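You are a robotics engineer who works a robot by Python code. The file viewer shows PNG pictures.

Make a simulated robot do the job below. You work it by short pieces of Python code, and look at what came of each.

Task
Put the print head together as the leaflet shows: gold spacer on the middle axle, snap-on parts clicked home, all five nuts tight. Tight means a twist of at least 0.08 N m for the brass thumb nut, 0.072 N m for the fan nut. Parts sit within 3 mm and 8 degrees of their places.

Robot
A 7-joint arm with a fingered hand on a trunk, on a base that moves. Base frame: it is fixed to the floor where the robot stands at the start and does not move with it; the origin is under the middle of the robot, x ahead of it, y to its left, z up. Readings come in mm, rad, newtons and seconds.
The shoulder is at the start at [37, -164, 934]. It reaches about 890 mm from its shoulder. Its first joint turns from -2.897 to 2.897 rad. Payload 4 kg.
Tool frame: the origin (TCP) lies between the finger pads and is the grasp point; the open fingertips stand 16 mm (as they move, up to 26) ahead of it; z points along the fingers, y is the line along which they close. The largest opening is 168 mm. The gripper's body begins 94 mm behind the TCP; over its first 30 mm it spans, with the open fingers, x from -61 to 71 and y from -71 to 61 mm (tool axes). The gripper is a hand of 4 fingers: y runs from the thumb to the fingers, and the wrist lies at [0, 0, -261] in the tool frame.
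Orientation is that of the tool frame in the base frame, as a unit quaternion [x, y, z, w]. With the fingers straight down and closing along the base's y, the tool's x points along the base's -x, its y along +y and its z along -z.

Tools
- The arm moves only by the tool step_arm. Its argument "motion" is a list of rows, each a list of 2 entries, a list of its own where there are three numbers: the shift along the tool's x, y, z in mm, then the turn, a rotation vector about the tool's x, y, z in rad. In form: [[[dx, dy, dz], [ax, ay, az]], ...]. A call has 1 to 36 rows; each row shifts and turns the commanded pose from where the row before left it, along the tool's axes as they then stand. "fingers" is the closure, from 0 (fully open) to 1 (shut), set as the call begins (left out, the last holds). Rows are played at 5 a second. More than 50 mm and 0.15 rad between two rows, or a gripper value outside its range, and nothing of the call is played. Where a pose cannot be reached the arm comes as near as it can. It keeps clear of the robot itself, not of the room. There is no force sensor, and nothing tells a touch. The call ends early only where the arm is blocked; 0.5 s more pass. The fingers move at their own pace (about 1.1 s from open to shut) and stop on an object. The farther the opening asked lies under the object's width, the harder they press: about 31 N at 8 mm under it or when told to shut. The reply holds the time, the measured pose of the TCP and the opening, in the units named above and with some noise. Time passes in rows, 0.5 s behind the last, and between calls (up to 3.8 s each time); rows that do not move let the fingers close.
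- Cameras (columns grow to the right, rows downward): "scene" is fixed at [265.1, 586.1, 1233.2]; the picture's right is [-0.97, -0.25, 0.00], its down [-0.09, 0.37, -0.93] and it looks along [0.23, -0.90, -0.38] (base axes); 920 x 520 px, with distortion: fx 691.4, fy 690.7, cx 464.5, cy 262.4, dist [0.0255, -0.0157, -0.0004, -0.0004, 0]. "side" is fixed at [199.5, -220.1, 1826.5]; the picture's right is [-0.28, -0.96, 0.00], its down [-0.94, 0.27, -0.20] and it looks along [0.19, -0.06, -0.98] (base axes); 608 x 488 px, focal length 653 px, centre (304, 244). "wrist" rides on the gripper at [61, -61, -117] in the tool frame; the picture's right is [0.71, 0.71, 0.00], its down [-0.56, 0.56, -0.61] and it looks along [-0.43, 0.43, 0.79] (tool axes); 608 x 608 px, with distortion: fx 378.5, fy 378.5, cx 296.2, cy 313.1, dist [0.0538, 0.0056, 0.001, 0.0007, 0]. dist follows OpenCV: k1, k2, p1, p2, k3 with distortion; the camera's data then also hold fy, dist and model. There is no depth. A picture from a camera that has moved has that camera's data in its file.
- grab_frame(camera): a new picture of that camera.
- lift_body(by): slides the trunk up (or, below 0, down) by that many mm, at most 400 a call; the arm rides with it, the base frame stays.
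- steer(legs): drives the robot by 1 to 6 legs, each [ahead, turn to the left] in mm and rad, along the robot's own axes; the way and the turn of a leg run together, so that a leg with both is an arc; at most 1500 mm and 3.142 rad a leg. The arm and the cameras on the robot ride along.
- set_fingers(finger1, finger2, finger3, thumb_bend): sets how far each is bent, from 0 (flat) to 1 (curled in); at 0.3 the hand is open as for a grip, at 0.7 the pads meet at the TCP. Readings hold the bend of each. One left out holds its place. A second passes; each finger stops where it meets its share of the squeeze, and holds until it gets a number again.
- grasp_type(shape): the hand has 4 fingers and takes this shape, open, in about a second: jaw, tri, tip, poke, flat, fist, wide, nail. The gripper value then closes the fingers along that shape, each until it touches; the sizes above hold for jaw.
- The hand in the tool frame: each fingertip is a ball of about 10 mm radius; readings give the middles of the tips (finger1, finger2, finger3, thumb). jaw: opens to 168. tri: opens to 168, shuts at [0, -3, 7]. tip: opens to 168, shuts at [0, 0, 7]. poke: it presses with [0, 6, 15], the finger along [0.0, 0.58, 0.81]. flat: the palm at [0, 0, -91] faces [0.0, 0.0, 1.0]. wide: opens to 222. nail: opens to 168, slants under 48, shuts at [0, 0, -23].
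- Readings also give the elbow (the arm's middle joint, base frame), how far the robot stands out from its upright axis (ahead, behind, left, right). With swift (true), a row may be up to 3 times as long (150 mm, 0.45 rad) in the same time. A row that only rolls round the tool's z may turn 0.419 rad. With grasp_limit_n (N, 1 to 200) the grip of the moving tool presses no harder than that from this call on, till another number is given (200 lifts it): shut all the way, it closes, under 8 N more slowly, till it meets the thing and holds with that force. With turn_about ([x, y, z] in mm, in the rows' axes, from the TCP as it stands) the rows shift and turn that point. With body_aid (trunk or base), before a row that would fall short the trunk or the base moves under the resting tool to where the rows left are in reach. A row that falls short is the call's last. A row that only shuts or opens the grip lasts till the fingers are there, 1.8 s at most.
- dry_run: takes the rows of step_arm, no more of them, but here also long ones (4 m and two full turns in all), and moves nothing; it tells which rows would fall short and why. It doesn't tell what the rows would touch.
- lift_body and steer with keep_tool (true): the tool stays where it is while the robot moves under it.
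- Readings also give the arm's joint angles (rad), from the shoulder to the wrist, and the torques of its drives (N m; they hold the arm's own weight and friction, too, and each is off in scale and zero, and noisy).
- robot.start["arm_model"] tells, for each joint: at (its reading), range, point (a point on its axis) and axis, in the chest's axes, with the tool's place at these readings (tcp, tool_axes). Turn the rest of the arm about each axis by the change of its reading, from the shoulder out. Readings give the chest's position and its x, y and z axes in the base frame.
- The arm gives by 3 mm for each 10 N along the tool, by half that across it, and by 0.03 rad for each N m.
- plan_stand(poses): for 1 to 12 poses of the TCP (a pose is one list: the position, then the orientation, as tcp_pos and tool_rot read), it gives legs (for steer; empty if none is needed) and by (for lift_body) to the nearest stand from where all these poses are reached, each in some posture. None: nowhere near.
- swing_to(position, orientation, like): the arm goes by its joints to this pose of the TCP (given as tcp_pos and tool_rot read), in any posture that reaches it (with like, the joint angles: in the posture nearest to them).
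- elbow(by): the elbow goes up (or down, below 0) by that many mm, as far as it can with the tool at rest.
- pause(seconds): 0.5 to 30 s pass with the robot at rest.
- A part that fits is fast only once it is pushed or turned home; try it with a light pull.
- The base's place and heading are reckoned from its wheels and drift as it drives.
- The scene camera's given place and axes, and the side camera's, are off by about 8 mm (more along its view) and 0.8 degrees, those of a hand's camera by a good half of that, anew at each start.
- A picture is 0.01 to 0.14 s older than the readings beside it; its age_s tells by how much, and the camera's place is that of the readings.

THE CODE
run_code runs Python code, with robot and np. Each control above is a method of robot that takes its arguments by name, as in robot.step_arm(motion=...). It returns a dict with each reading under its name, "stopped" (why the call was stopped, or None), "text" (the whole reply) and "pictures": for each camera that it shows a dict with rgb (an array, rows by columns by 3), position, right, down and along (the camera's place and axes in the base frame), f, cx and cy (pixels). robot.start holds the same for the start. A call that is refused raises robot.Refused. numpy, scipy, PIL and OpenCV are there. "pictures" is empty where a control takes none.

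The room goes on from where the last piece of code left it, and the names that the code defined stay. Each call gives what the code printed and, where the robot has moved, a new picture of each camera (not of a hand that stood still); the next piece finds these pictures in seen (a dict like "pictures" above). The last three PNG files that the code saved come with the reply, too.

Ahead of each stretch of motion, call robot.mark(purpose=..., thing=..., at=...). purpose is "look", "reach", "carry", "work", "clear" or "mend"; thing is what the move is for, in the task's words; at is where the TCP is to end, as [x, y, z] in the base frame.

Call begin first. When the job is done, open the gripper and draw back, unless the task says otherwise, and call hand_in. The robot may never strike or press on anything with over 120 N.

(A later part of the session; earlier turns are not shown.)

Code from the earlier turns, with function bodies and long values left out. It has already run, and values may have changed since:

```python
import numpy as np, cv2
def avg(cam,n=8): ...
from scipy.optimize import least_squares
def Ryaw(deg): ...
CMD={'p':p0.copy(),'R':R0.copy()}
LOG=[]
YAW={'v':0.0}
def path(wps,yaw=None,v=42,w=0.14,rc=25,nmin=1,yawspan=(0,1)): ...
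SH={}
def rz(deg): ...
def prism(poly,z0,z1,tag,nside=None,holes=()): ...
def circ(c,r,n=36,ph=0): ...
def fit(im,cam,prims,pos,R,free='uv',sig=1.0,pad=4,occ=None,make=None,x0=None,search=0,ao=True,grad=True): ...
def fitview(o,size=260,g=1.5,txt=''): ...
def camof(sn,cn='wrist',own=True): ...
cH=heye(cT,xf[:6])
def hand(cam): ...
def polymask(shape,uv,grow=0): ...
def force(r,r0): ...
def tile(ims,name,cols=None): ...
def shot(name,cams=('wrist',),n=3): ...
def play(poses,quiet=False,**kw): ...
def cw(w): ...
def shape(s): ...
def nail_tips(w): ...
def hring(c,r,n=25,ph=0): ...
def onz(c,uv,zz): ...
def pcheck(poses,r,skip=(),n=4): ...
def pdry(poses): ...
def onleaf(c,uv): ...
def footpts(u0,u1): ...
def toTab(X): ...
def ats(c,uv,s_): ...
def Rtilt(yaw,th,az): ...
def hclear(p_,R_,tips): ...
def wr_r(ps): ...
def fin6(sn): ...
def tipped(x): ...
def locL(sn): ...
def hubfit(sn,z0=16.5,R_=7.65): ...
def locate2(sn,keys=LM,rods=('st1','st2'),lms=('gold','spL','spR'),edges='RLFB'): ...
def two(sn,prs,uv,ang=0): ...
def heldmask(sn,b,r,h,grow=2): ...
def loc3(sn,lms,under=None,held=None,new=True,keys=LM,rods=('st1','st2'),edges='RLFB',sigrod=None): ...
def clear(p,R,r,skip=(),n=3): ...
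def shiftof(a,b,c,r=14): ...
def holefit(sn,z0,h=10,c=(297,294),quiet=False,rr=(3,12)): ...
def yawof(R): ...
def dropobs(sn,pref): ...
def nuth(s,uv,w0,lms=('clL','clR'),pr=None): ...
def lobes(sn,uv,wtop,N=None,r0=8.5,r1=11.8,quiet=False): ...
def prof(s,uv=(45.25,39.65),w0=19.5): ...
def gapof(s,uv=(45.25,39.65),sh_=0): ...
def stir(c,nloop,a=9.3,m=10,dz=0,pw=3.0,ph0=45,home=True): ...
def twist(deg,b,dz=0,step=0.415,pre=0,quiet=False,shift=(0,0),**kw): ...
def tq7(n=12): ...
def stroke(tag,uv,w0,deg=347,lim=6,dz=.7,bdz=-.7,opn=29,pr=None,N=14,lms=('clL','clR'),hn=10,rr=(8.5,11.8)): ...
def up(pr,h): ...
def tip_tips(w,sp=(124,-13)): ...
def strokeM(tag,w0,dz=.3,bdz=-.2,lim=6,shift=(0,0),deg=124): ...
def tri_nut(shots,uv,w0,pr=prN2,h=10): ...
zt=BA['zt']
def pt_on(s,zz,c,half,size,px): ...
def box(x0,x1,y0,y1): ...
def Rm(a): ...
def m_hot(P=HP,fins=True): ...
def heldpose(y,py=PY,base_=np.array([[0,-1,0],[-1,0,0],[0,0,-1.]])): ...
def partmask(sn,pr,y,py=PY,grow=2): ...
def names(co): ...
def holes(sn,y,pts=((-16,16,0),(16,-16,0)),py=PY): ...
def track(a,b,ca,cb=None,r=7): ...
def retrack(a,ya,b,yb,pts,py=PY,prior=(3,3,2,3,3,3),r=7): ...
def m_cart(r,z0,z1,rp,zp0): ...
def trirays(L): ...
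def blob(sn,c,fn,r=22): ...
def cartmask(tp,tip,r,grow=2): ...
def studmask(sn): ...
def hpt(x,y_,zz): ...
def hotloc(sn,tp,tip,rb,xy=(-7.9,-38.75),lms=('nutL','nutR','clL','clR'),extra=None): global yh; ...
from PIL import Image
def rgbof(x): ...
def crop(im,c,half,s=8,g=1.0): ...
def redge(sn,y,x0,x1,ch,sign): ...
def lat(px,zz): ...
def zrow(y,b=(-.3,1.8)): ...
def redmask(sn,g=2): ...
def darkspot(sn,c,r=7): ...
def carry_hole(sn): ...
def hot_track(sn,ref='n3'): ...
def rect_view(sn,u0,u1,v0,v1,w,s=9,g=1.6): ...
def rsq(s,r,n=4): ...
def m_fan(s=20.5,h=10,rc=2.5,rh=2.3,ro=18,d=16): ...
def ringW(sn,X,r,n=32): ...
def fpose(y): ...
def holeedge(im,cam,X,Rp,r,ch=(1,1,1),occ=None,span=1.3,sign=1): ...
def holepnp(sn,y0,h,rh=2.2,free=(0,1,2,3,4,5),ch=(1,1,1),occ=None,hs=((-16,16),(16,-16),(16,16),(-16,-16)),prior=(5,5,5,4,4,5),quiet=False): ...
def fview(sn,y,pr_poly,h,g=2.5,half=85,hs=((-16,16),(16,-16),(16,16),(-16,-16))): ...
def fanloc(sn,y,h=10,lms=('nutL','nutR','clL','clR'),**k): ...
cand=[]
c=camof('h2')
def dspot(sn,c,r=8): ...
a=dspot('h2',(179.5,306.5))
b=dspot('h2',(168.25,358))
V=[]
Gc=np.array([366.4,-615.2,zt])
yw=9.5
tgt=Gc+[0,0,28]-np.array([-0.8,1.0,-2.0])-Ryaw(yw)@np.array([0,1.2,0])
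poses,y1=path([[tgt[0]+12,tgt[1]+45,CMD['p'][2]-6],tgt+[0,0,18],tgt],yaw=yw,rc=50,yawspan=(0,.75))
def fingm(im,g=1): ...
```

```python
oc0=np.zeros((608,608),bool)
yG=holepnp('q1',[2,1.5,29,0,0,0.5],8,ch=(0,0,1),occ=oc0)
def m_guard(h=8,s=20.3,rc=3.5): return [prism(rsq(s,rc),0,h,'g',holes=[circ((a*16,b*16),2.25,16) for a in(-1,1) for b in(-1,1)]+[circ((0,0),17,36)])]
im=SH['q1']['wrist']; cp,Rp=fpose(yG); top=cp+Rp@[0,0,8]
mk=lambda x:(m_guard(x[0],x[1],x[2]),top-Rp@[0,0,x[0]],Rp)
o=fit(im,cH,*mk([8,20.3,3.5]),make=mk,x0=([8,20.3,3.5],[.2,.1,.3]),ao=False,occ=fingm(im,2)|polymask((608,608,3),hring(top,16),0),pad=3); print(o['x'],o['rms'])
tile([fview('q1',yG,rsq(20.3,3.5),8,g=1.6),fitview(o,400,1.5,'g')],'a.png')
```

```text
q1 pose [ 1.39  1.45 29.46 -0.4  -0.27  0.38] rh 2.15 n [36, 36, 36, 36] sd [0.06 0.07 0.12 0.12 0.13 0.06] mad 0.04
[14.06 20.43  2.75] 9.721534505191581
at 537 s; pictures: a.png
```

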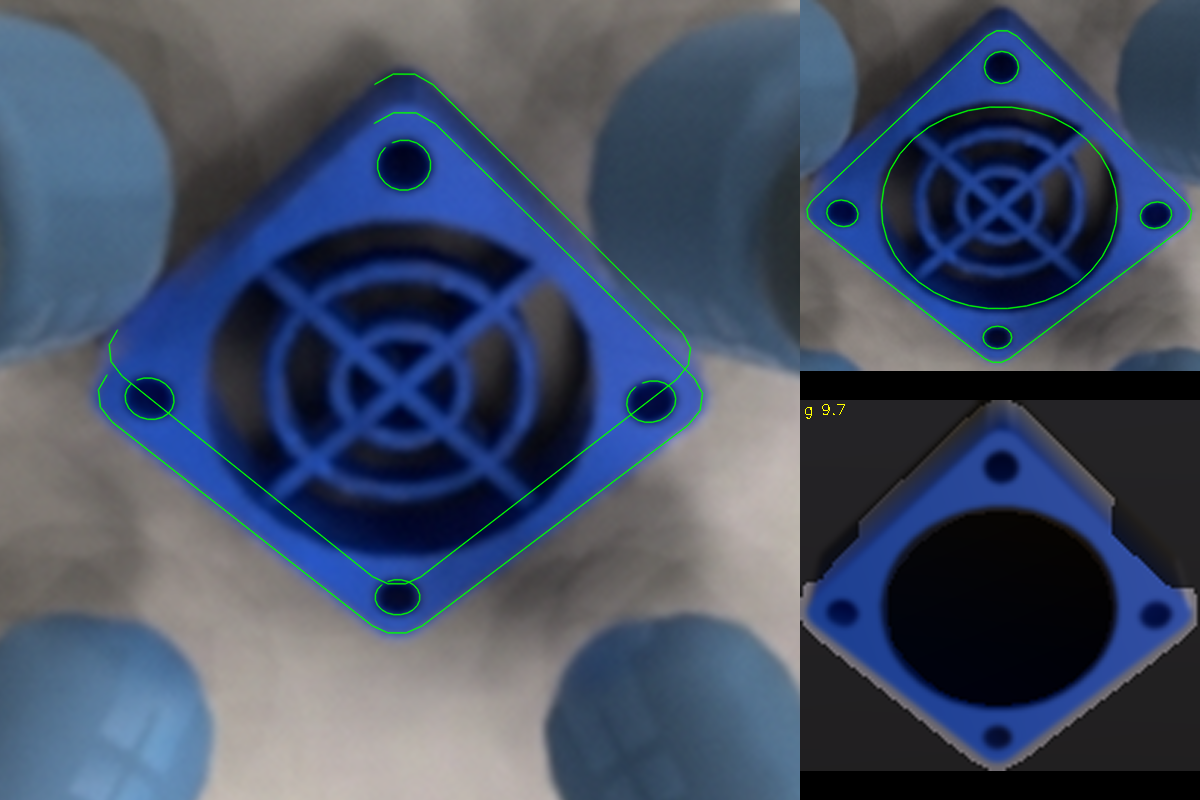

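```python
r0=LOG[-1]['r']
tgt=CMD['p']+CMD['R']@np.array([1.2,0.2,12.8])
r=play([(CMD['p']+(tgt-CMD['p'])*a,CMD['R']) for a in (.35,.7,.9,1)])
shot('q2'); yG=holepnp('q2',[0.2,1.2,17.3,0,0,0.4],8,ch=(0,0,1),occ=fingm(SH['q2']['wrist'])); print(force(r,r0))
```

```text
t 538.0 stopped None tcp [ 366.5 -618.8  768.2] d [ 0.3 -1.4  2.5] w 52.3 bend [0.57, 0.57, 0.58, 0.58] 
   tips [[36.3, 0.8, 6.5], [1.1, 35.9, 7.2], [-35.5, 0.4, 7.5], [0.1, -36.0, 6.0]] tq [0.65, 0.13, -11.87, -4.1, 0.01, -0.35, 0.02]
q2 pose [ 0.29  1.64 18.43 -0.4  -0.21  0.34] rh 2.17 n [36, 36, 36, 36] sd [0.06 0.06 0.11 0.11 0.11 0.06] mad 0.03
[ 0.45 -0.23  2.84]
at 538 s; pictures: scene, wrist, side
```

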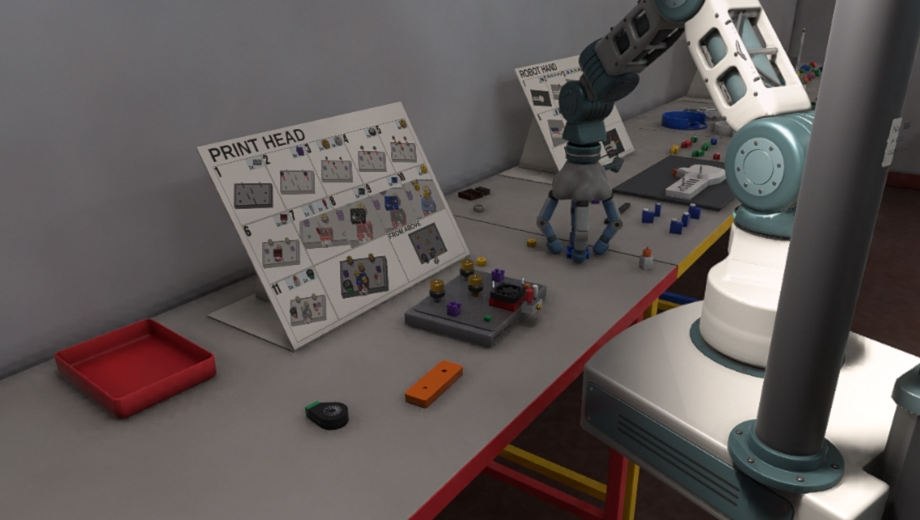

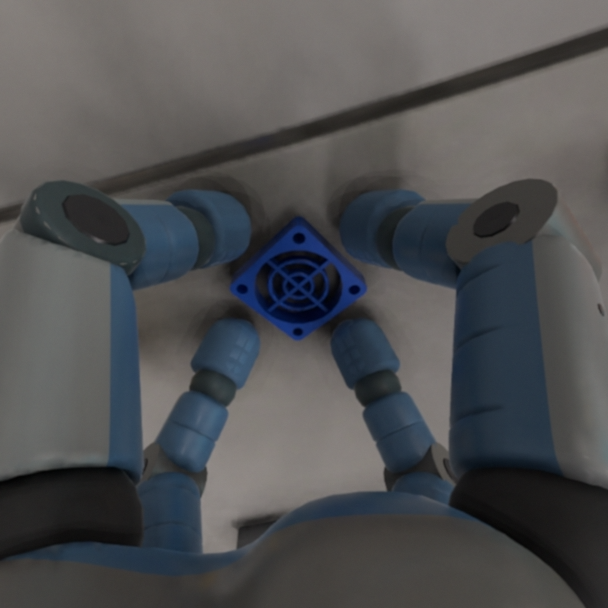

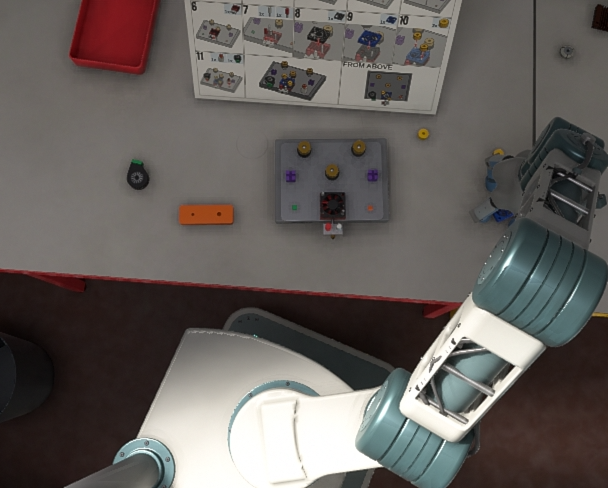

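```python
R=CMD['R']; p0=CMD['p']-[0,0,0.2]
poses=[(p0,R)]*4+[(p0+[0,0,d],R) for d in (2,6,13,19,22)]
robot.mark(purpose='carry',thing='fan guard',at=[float(v) for v in poses[-1][0]])
r=play(poses,fingers=1.0,grasp_limit_n=5)
shot('q3'); yG=holepnp('q3',[0.2,1.2,18,0,0,0.4],8,ch=(0,0,1),occ=fingm(SH['q3']['wrist']))
Image.fromarray(fview('q3',yG,rsq(20.3,3.5),8,g=1.6)).save('a.png')
```

```text
t 540.5 stopped None tcp [ 365.5 -616.6  788.2] d [-0.7  0.8  0.7] w 28.7 bend [0.65, 0.65, 0.66, 0.64] 
   tips [[20.6, 0.1, 4.6], [-0.1, 21.8, 4.9], [-20.0, 0.1, 3.8], [-0.5, -18.6, 5.6]] tq [0.69, 0.12, -12.79, -5.18, 0.06, -0.07, -0.01]
q3 pose [ 5.65 -2.08  9.68 10.63  4.3  -3.12] rh 3.36 n [22, 15, 0, 0] sd [1.7  1.62 3.12 2.77 3.2  0.53] mad 0.13
at 541 s; pictures: scene, wrist, side, a.png
```

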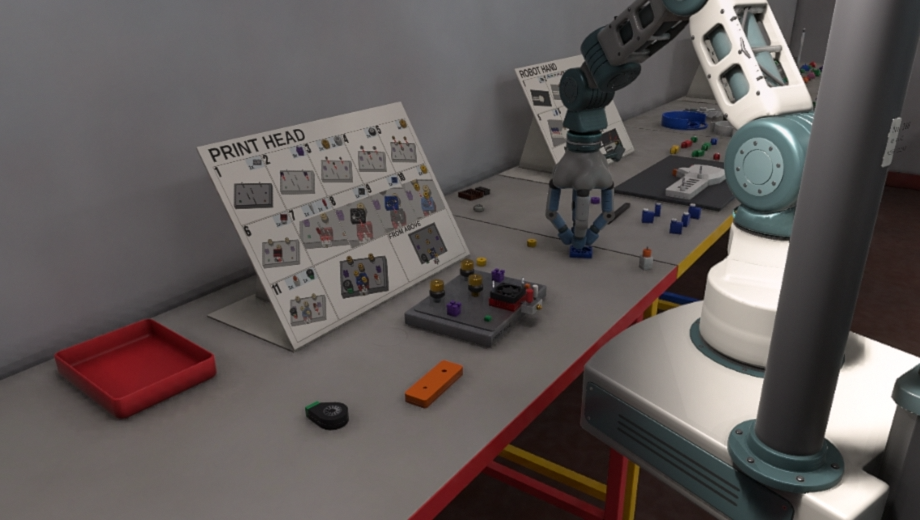

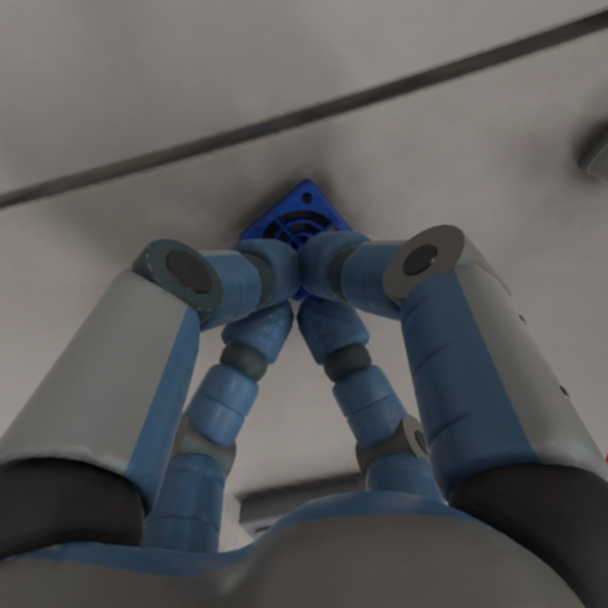

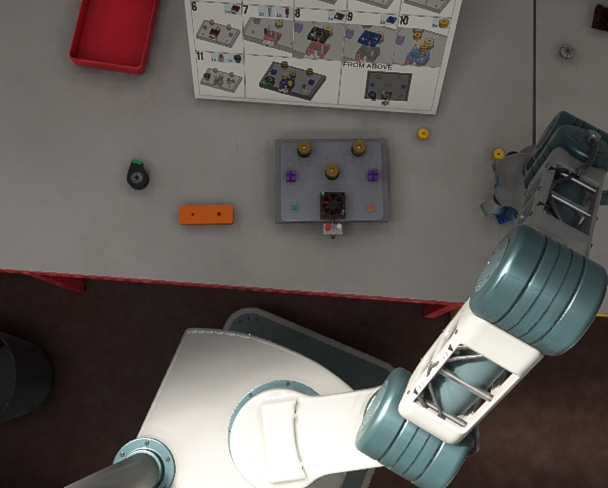

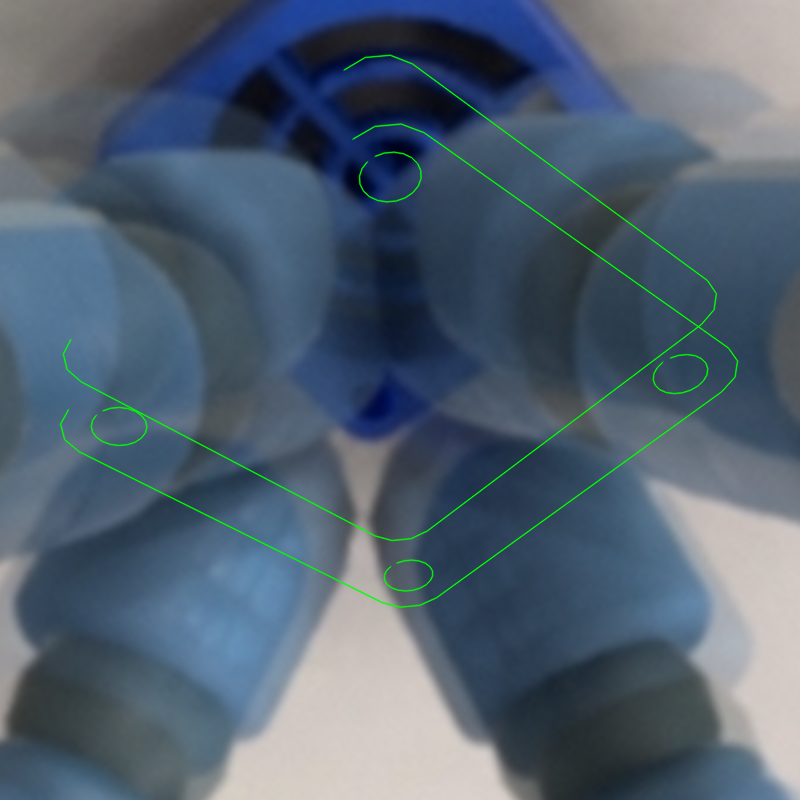

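```python
L=[(k,SH[k]['log']['r']['time_s'],SH[k]['log']['r']['grip_width'],[c for c in SH[k] if c!='log']) for k in SH if 'log' in SH[k] and SH[k]['log'] and SH[k]['log']['r'].get('shape')=='nail']
print(L)
ks=[l[0] for l in L if 40<l[2]<50][:2]+[l[0] for l in L if l[2]<9][:4]
tile([crop(SH[k]['wrist'],(297,330),120,2.5,1.5) for k in ks],'a.png',3)
V=[]
for k,t,w,cs in L:
    if 'scene' in cs:
        q=camof(k,'scene').proj(SH[k]['log']['cmd'][0]+[0,0,25]); V.append(crop(SH[k]['scene'],q,50,5,1.5)); print(k,t,w)
tile(V[:9],'b.png',3)
```

```text
[('c6', 104.0, 20.4, ['wrist', 'scene']), ('c7', 107.6, 20.4, ['wrist', 'scene']), ('c8', 108.6, 20.4, ['wrist']), ('c9', 109.8, 20.4, ['wrist']), ('c10', 111.1, 8.0, ['wrist']), ('c11', 112.4, 5.6, ['wrist', 'scene']), ('c12', 113.8, 4.9, ['wrist', 'scene']), ('d5', 122.0, 45.2, ['wrist']), ('d5b', 122.0, 45.2, ['wrist', 'side', 'scene']), ('d6', 126.6, 25.0, ['wrist']), ('d7', 128.4, 25.0, ['wrist']), ('d8', 129.3, 25.0, ['wrist']), ('d9', 130.6, 7.9, ['wrist']), ('d10', 131.9, 6.4, ['wrist']), ('d15', 140.2, 44.4, ['wrist']), ('e1', 145.9, 167.4, ['wrist']), ('e2', 145.9, 167.4, ['wrist', 'side', 'scene']), ('e3', 149.5, 167.4, ['wrist']), ('e4', 153.1, 167.4, ['wrist']), ('e16', 175.7, 31.4, ['wrist']), ('e17', 177.0, 24.6, ['wrist']), ('e18', 178.5, 24.6, ['wrist']), ('e19', 179.4, 24.6, ['wrist']), ('e20', 180.7, 7.5, ['wrist']), ('e21', 182.2, 5.8, ['wrist']), ('e26', 191.7, 45.3, ['wrist'])]
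c6 104.0 20.4
c7 107.6 20.4
c11 112.4 5.6
c12 113.8 4.9
d5b 122.0 45.2
e2 145.9 167.4
at 541 s; pictures: a.png, b.png
```

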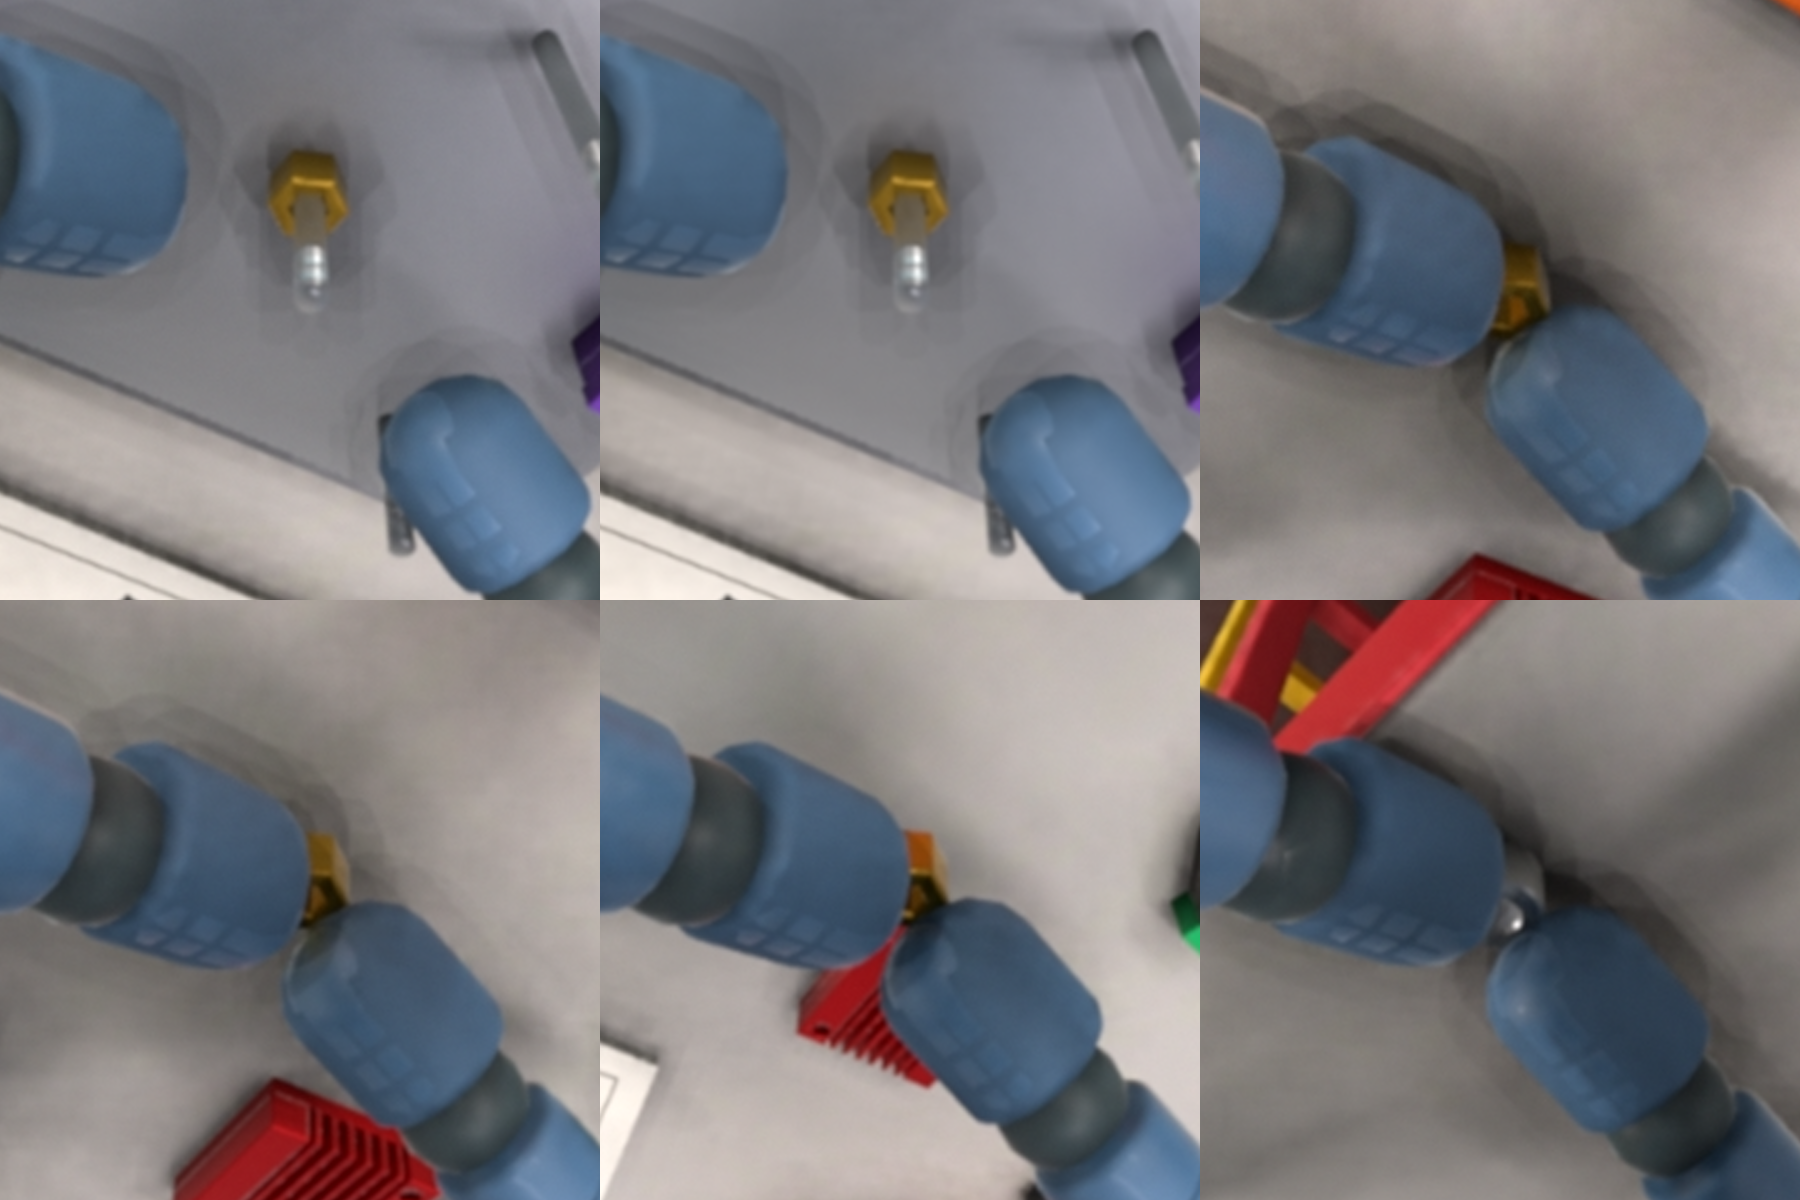

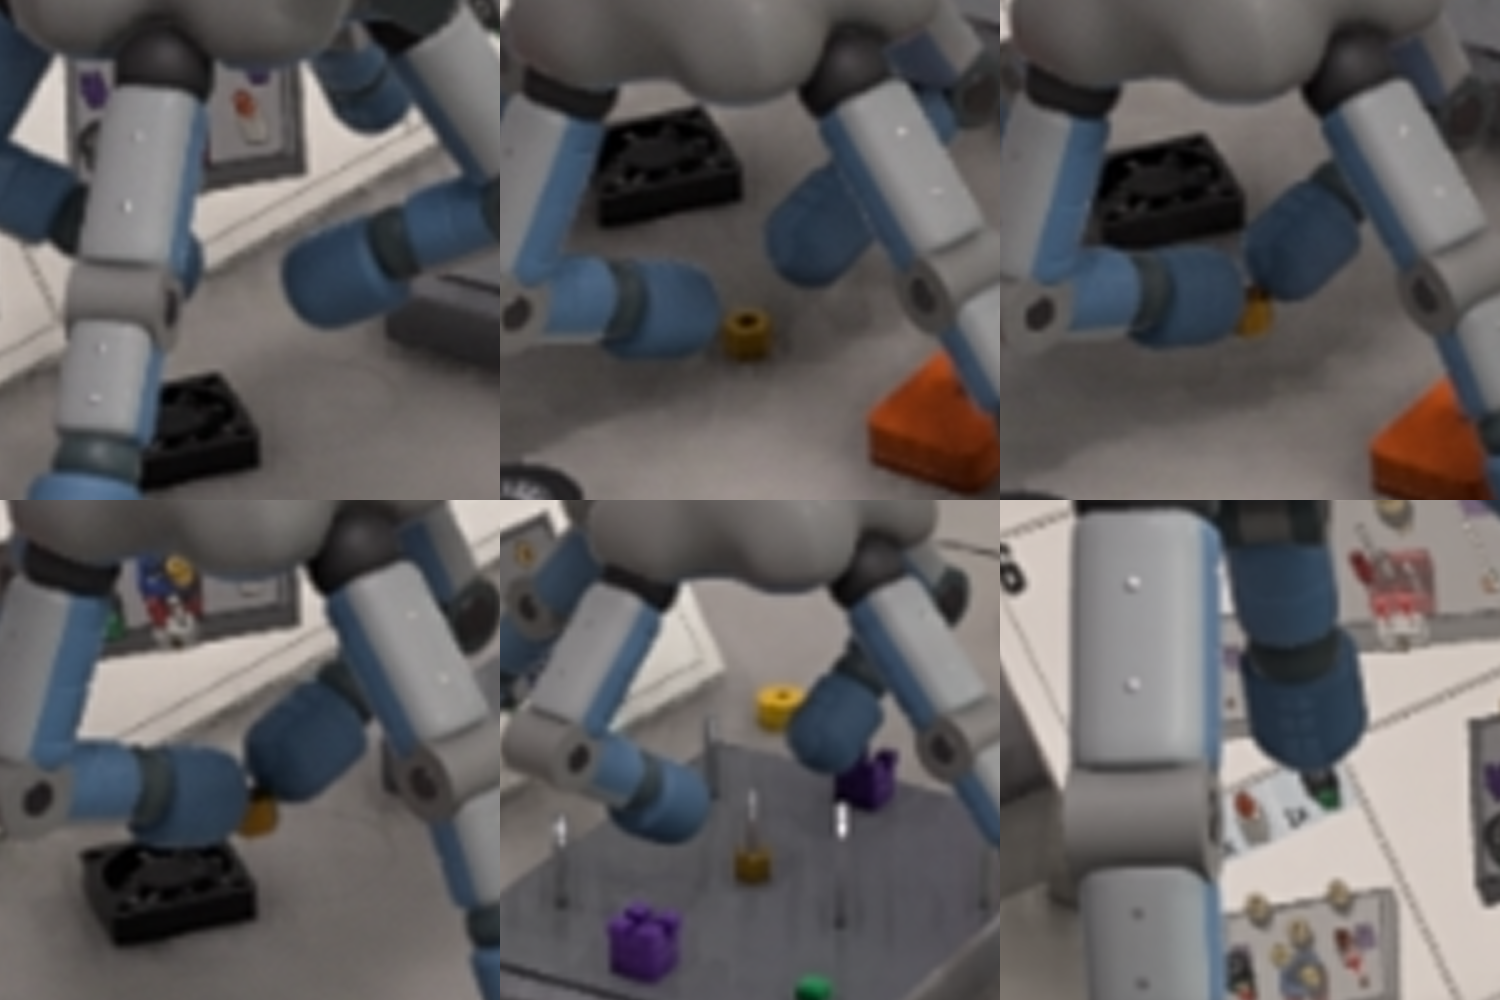

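```python
robot.mark(purpose='mend',thing='fan guard',at=[366.0,-616.0,float(zt-9)])
print(clear(CMD['p']+[0,1,-1.5],CMD['R'],tip_tips(168),n=3))
shape('nail')
shot('q4')
im=SH['q4']['wrist']; c=camof('q4')
mk=lambda x:(m_guard(),[x[0],x[1],zt],rz(x[2]))
best=None
for x0 in ([362,-616,9.5],[364,-613,12],[360,-614,7]):
    o=fit(im,c,*mk(x0),make=mk,x0=(x0,[.3,.3,.8]),ao=False,occ=fingm(im,2),pad=4)
    if best is None or o['rms']<best['rms']: best=o
print(best['x'],best['rms']); p,R=hand(c); g=(np.r_[best['x'][:2],zt]-p)@R; print(g)
yG=holepnp('q4',[*g,0,0,9.5-best['x'][2]],8,ch=(0,0,1),occ=fingm(im))
Image.fromarray(fview('q4',yG,rsq(20.3,3.5),8,g=1.6)).save('a.png')
```

```text
[(32.7, 'probe'), (50.0, 'yn2'), (57.3, 'guard')]
t 542.1 stopped None tcp [ 365.5 -616.6  788.2] d [-0.7  0.8  0.7] w 168.0 bend [0.09, 0.33, 0.1, 0.3] 
   tips [[119.1, 0.4, -9.1], [-0.7, 85.9, 9.9], [-119.3, -0.5, -7.3], [0.2, -91.8, 8.2]] tq [0.63, -0.06, -13.19, -5.27, 0.12, -0.11, -0.02]
[ 360.4  -619.59    5.44] 16.791414260246373
[ 6.52 -2.14 38.66]
q4 pose [ 6.33 -2.23 38.74 -0.23 -0.21  4.65] rh 2.15 n [36, 36, 36, 36] sd [0.06 0.07 0.13 0.14 0.14 0.05] mad 0.04
at 542 s; pictures: scene, wrist, side, a.png
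```

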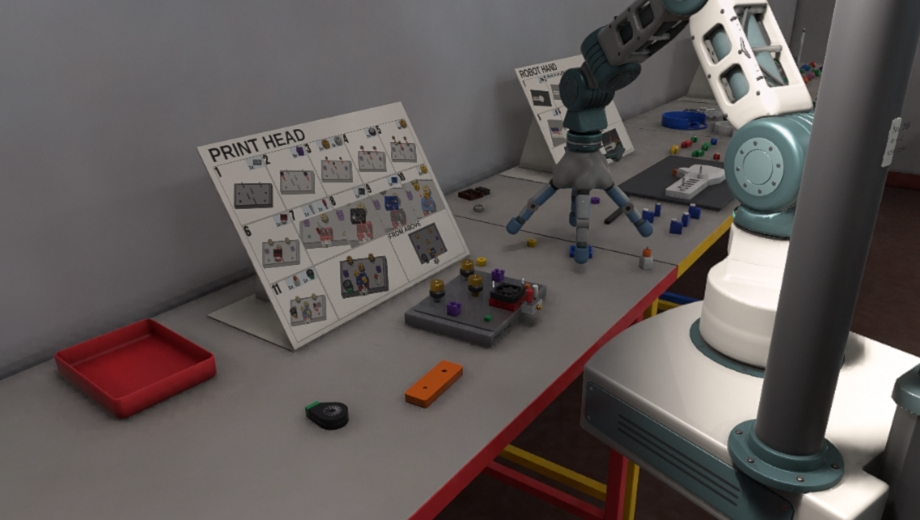

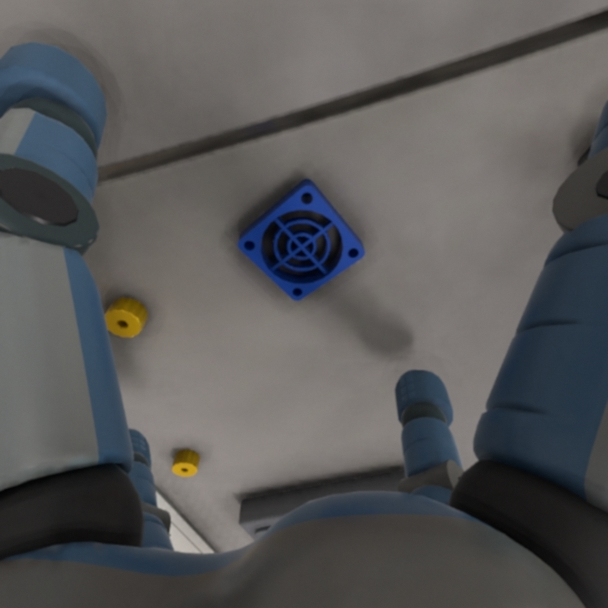

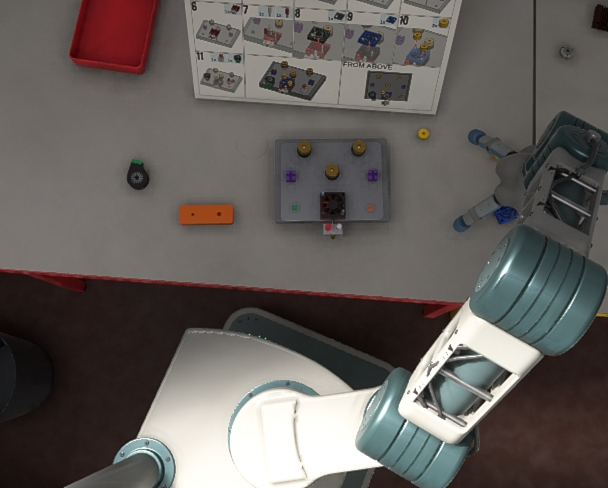

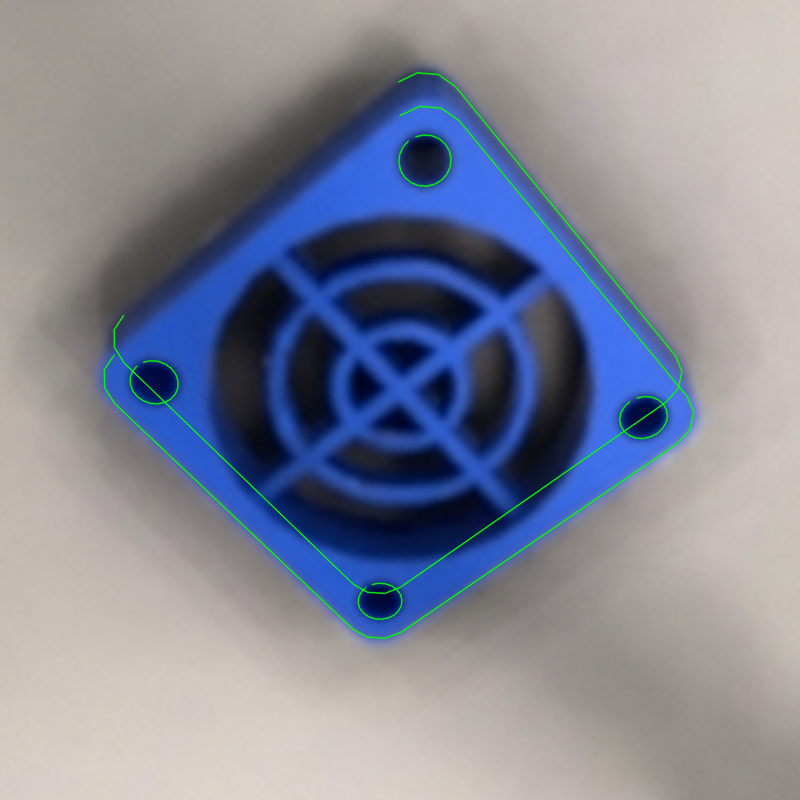

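```python
Gw=CMD['p']+CMD['R']@yG[:3]   # guard base in command terms
yw=5.0; tgt=Gw-Ryaw(yw)@np.array([0,1.0,4.0])
poses,y1=path([tgt+[0,0,22],tgt],yaw=yw,rc=8,nmin=10,yawspan=(0,.5))
print(tgt,pdry(poses),pcheck(poses,nail_tips(46),skip=('guard',)))
r=play(poses,fingers=cw(46),grasp_limit_n=30); YAW['v']=y1
shot('q5'); yG=holepnp('q5',[0,1,4.5,0,0,0],8,ch=(0,0,1),occ=fingm(SH['q5']['wrist']))
Image.fromarray(fview('q5',yG,rsq(20.3,3.5),8,g=1.6,half=120)).save('a.png')
```

```text
[ 360.39 -621.63  752.73] every row is in reach [(20.0, 'yn2'), (25.4, 'probe'), (69.0, 'yn1'), (287.6, 'wall')]
t 544.6 stopped None tcp [ 360.1 -622.2  753.9] d [-0.3 -0.6  1.2] w 41.1 bend [0.07, 0.66, 0.06, 0.45] 
   tips [[120.7, 0.7, -10.5], [0.1, 29.7, -22.5], [-123.0, -0.6, -11.1], [-0.3, -30.8, -23.5]] tq [0.74, -0.12, -13.36, -4.53, 0.07, -0.17, -0.02]
q5 pose [ 0.25  0.31  4.33 -0.05 -0.33  0.33] rh 2.18 n [36, 36, 0, 36] sd [0.1  0.13 0.2  0.18 0.11 0.05] mad 0.02
at 545 s; pictures: scene, wrist, side, a.png
```

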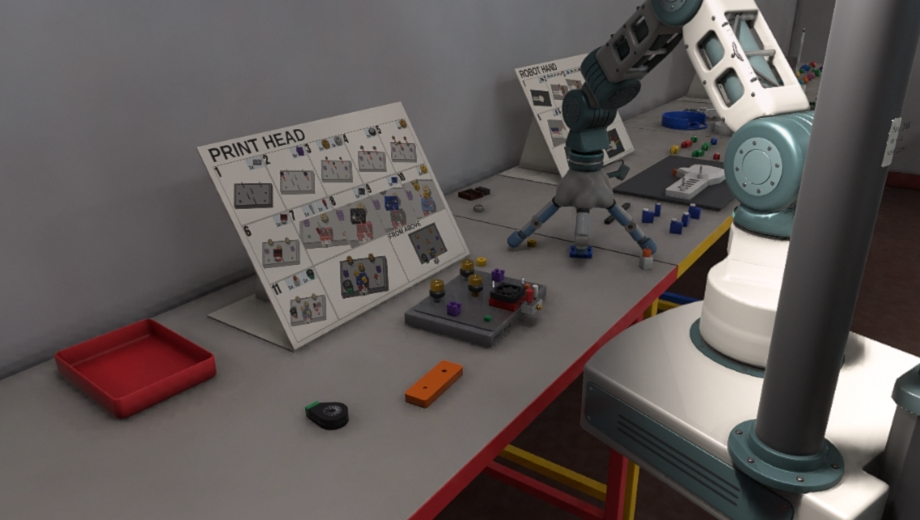

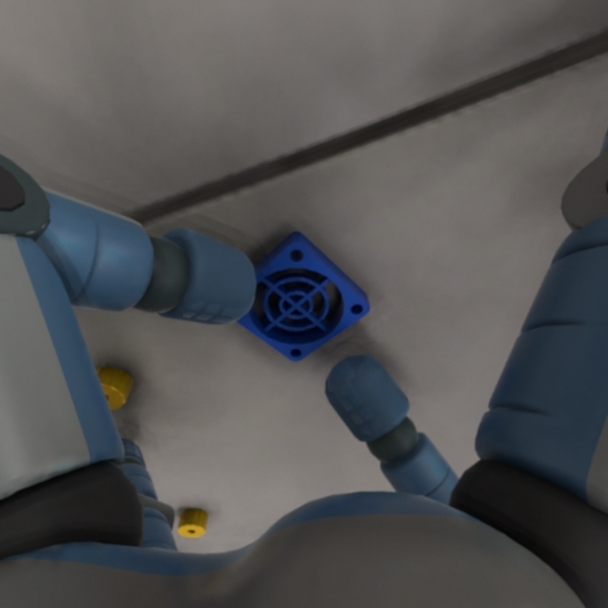

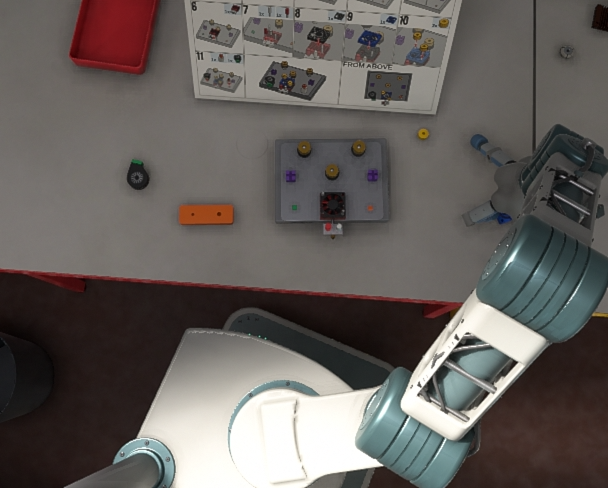

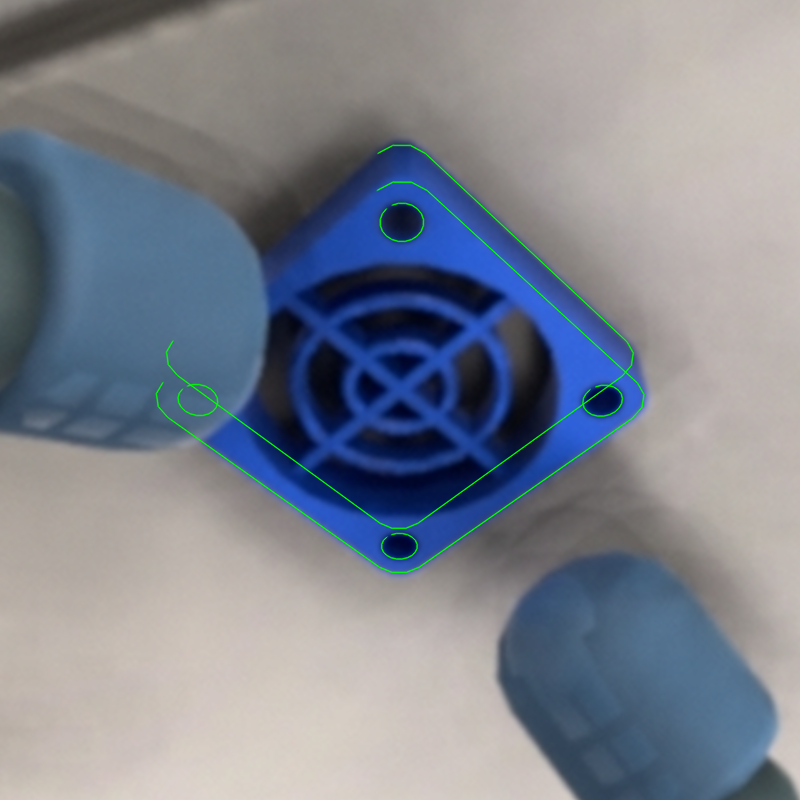

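```python
r0=LOG[-1]['r']
tgt=CMD['p']+CMD['R']@np.array([0.1,-0.3,20.5])
r=play([(CMD['p']+(tgt-CMD['p'])*a,CMD['R']) for a in (.15,.35,.55,.75,.9,1)])
shot('q6'); yG=holepnp('q6',[0,.7,-9.5,0,0,0.3],8,ch=(0,0,1),occ=fingm(SH['q6']['wrist'])); print(force(r,r0))
Image.fromarray(fview('q6',yG,rsq(20.3,3.5),8,g=1.6,half=120)).save('a.png')
```

```text
t 546.3 stopped None tcp [ 359.6 -623.4  740.2] d [-0.7 -1.5  8. ] w 46.1 bend [0.0, 0.64, 0.0, 0.45] 
   tips [[128.8, -0.1, -15.5], [0.1, 32.7, -23.1], [-128.1, 0.2, -17.2], [0.2, -32.1, -22.9]] tq [-0.19, -0.43, -7.41, -1.93, -0.13, -0.16, -0.02]
q6 pose [ 0.61  1.88 -9.17 -0.47 -0.05  0.31] rh 2.21 n [36, 36, 36, 36] sd [0.06 0.06 0.09 0.09 0.09 0.06] mad 0.04
[-1.61  0.07 15.53]
at 546 s; pictures: scene, wrist, side, a.png
```

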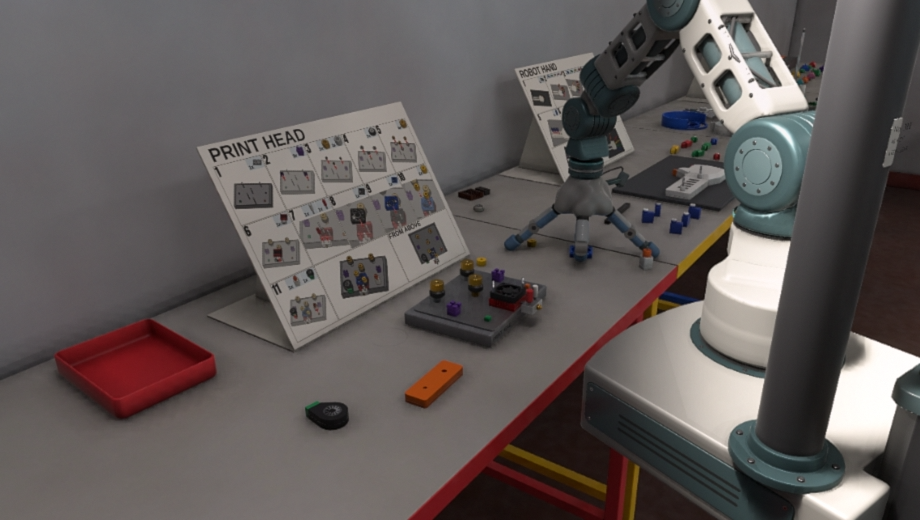

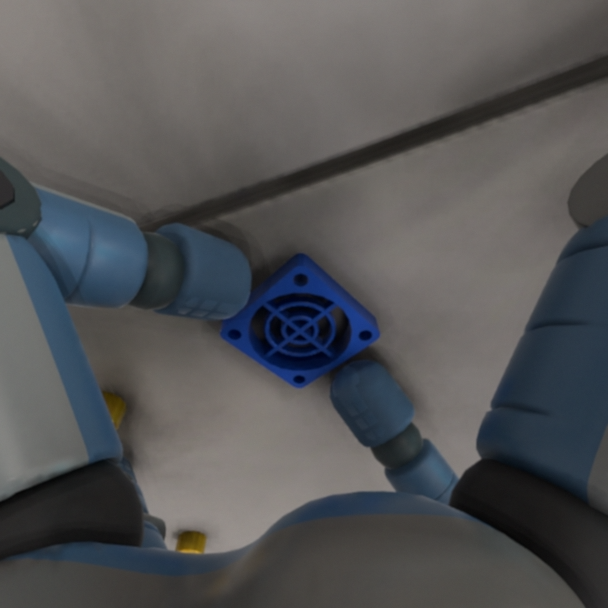

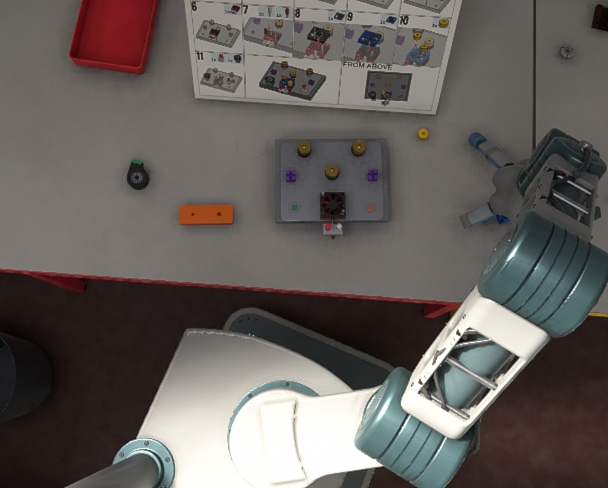

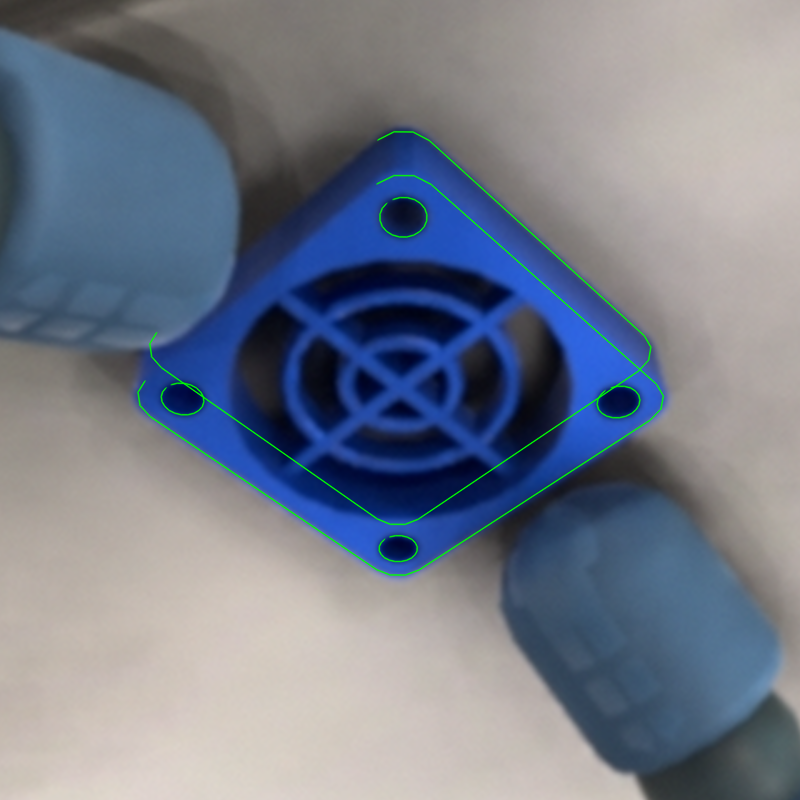

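```python
R=CMD['R']; p0=CMD['p']+R@np.array([0.2,0.3,2.2])
r=play([(p0,R)],quiet=True)
poses=[(p0,R)]*3+[(p0+[0,0,d],R) for d in (6,14,22,30,38,44)]
robot.mark(purpose='carry',thing='fan guard',at=[float(v) for v in poses[-1][0]])
r=play(poses,fingers=1.0,grasp_limit_n=5)
shot('q7'); yG=holepnp('q7',[0.4,1.2,-10,0,0,0.3],8,ch=(0,0,1),occ=fingm(SH['q7']['wrist']))
Image.fromarray(fview('q7',yG,rsq(20.3,3.5),8,g=1.6,half=120)).save('a.png')
```

```text
t 549.7 stopped None tcp [ 359.5 -622.   775.4] d [-0.6 -0.3  1.4] w 32.4 bend [0.14, 0.7, 0.22, 0.45] 
   tips [[112.1, -0.1, -3.7], [0.5, 24.4, -23.8], [-104.0, -0.5, 2.4], [-0.3, -24.9, -24.0]] tq [0.29, 0.24, -13.0, -5.23, 0.05, -0.05, -0.03]
q7 pose [-0.45  1.58 -7.31 -1.73 -3.81 -0.36] rh 2.23 n [36, 36, 0, 36] sd [0.16 0.27 0.35 0.35 0.16 0.13] mad 0.07
at 550 s; pictures: scene, wrist, side, a.png
```

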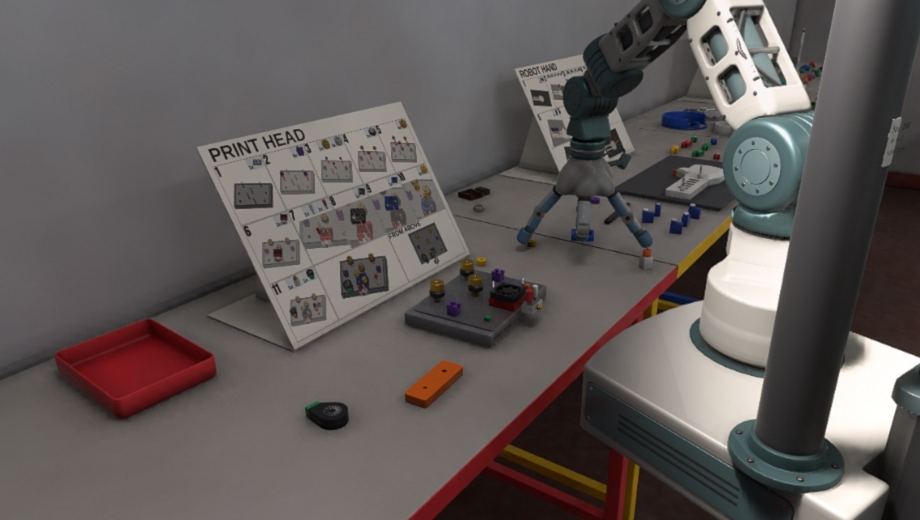

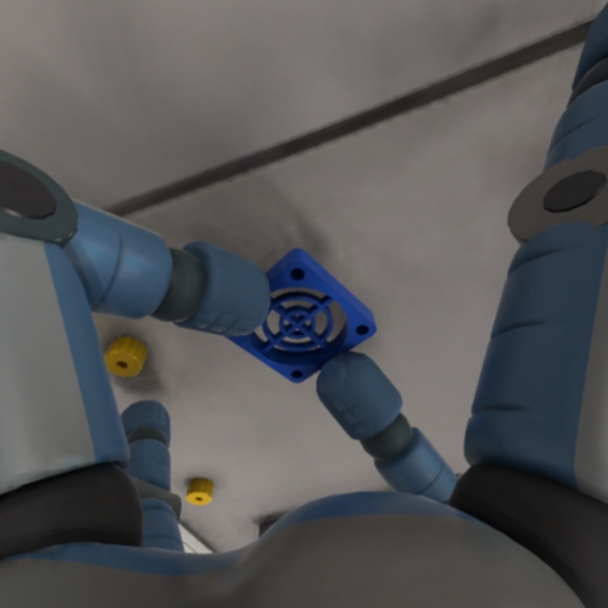

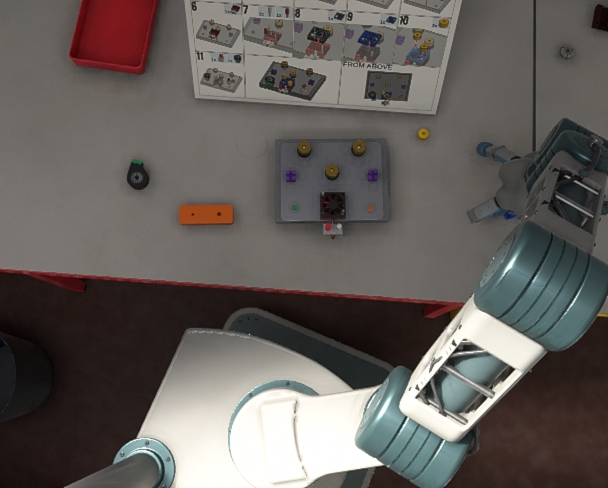

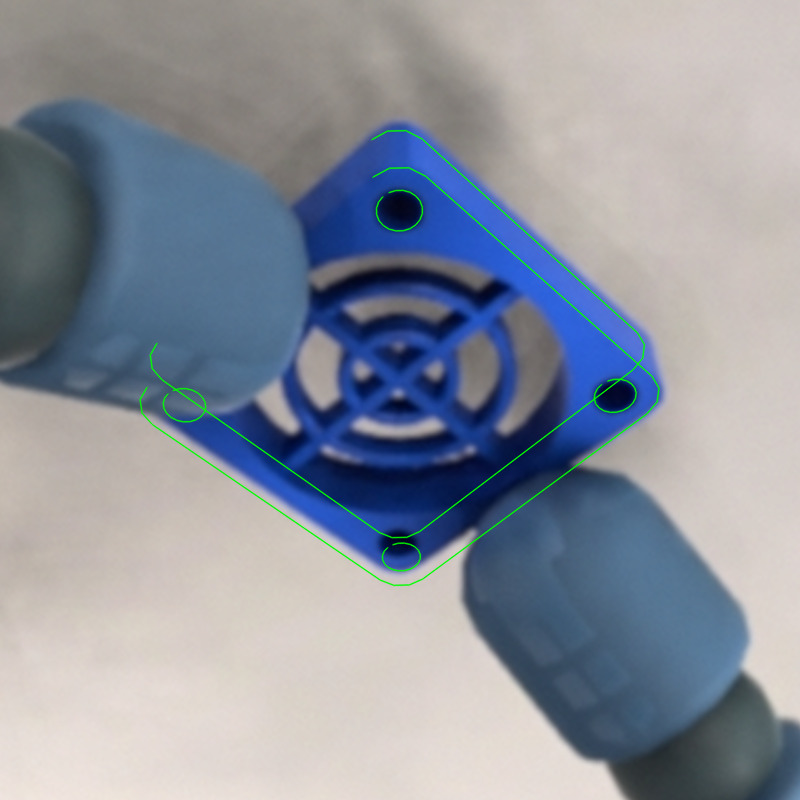

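```python
def pnp3(sn,px,y0,h=8):
    pts=np.array([[16,-16,h],[-16,-16,h],[-16,16,h]],float); px=np.array([dspot(sn,q,7) for q in px])
    def res(y): cp,Rp=fpose(y); return np.r_[(cH.proj(pts@Rp.T+cp)-px).ravel()/.3,(y-y0)/[3,3,3,8,20,5]]
    so=least_squares(res,y0); print(px.round(1),so.x.round(2),so.fun[:6].round(1)); return so.x
cp,Rp=fpose(yG); print(cH.proj(np.array([[16,-16,8],[-16,-16,8],[-16,16,8]])@Rp.T+cp))
y0=pnp3('q7',[(297.3,273.5),(362,329.5),(296,374)],np.array([0.4,1.2,-9,0,0,0.]))
yG=holepnp('q7',y0,8,ch=(0,0,1),occ=fingm(SH['q7']['wrist']),prior=(5,5,5,8,20,5))
Image.fromarray(fview('q7',yG,rsq(20.3,3.5),8,g=1.6,half=120)).save('a.png')
```

```text
[[297.03 274.2 ]
 [361.76 329.72]
 [297.62 378.07]]
[[297.3 273.5]
 [361.9 329.6]
 [296.8 373.7]] [ 0.67  0.77 -7.12 -1.12  0.21  0.11] [-0.   0.   0.1 -0.  -0.1  0. ]
q7 pose [ 0.63  0.55 -7.52 -0.48  0.05  0.11] rh 2.17 n [36, 36, 0, 36] sd [0.1  0.13 0.18 0.17 0.1  0.06] mad 0.04
at 550 s; pictures: a.png
```

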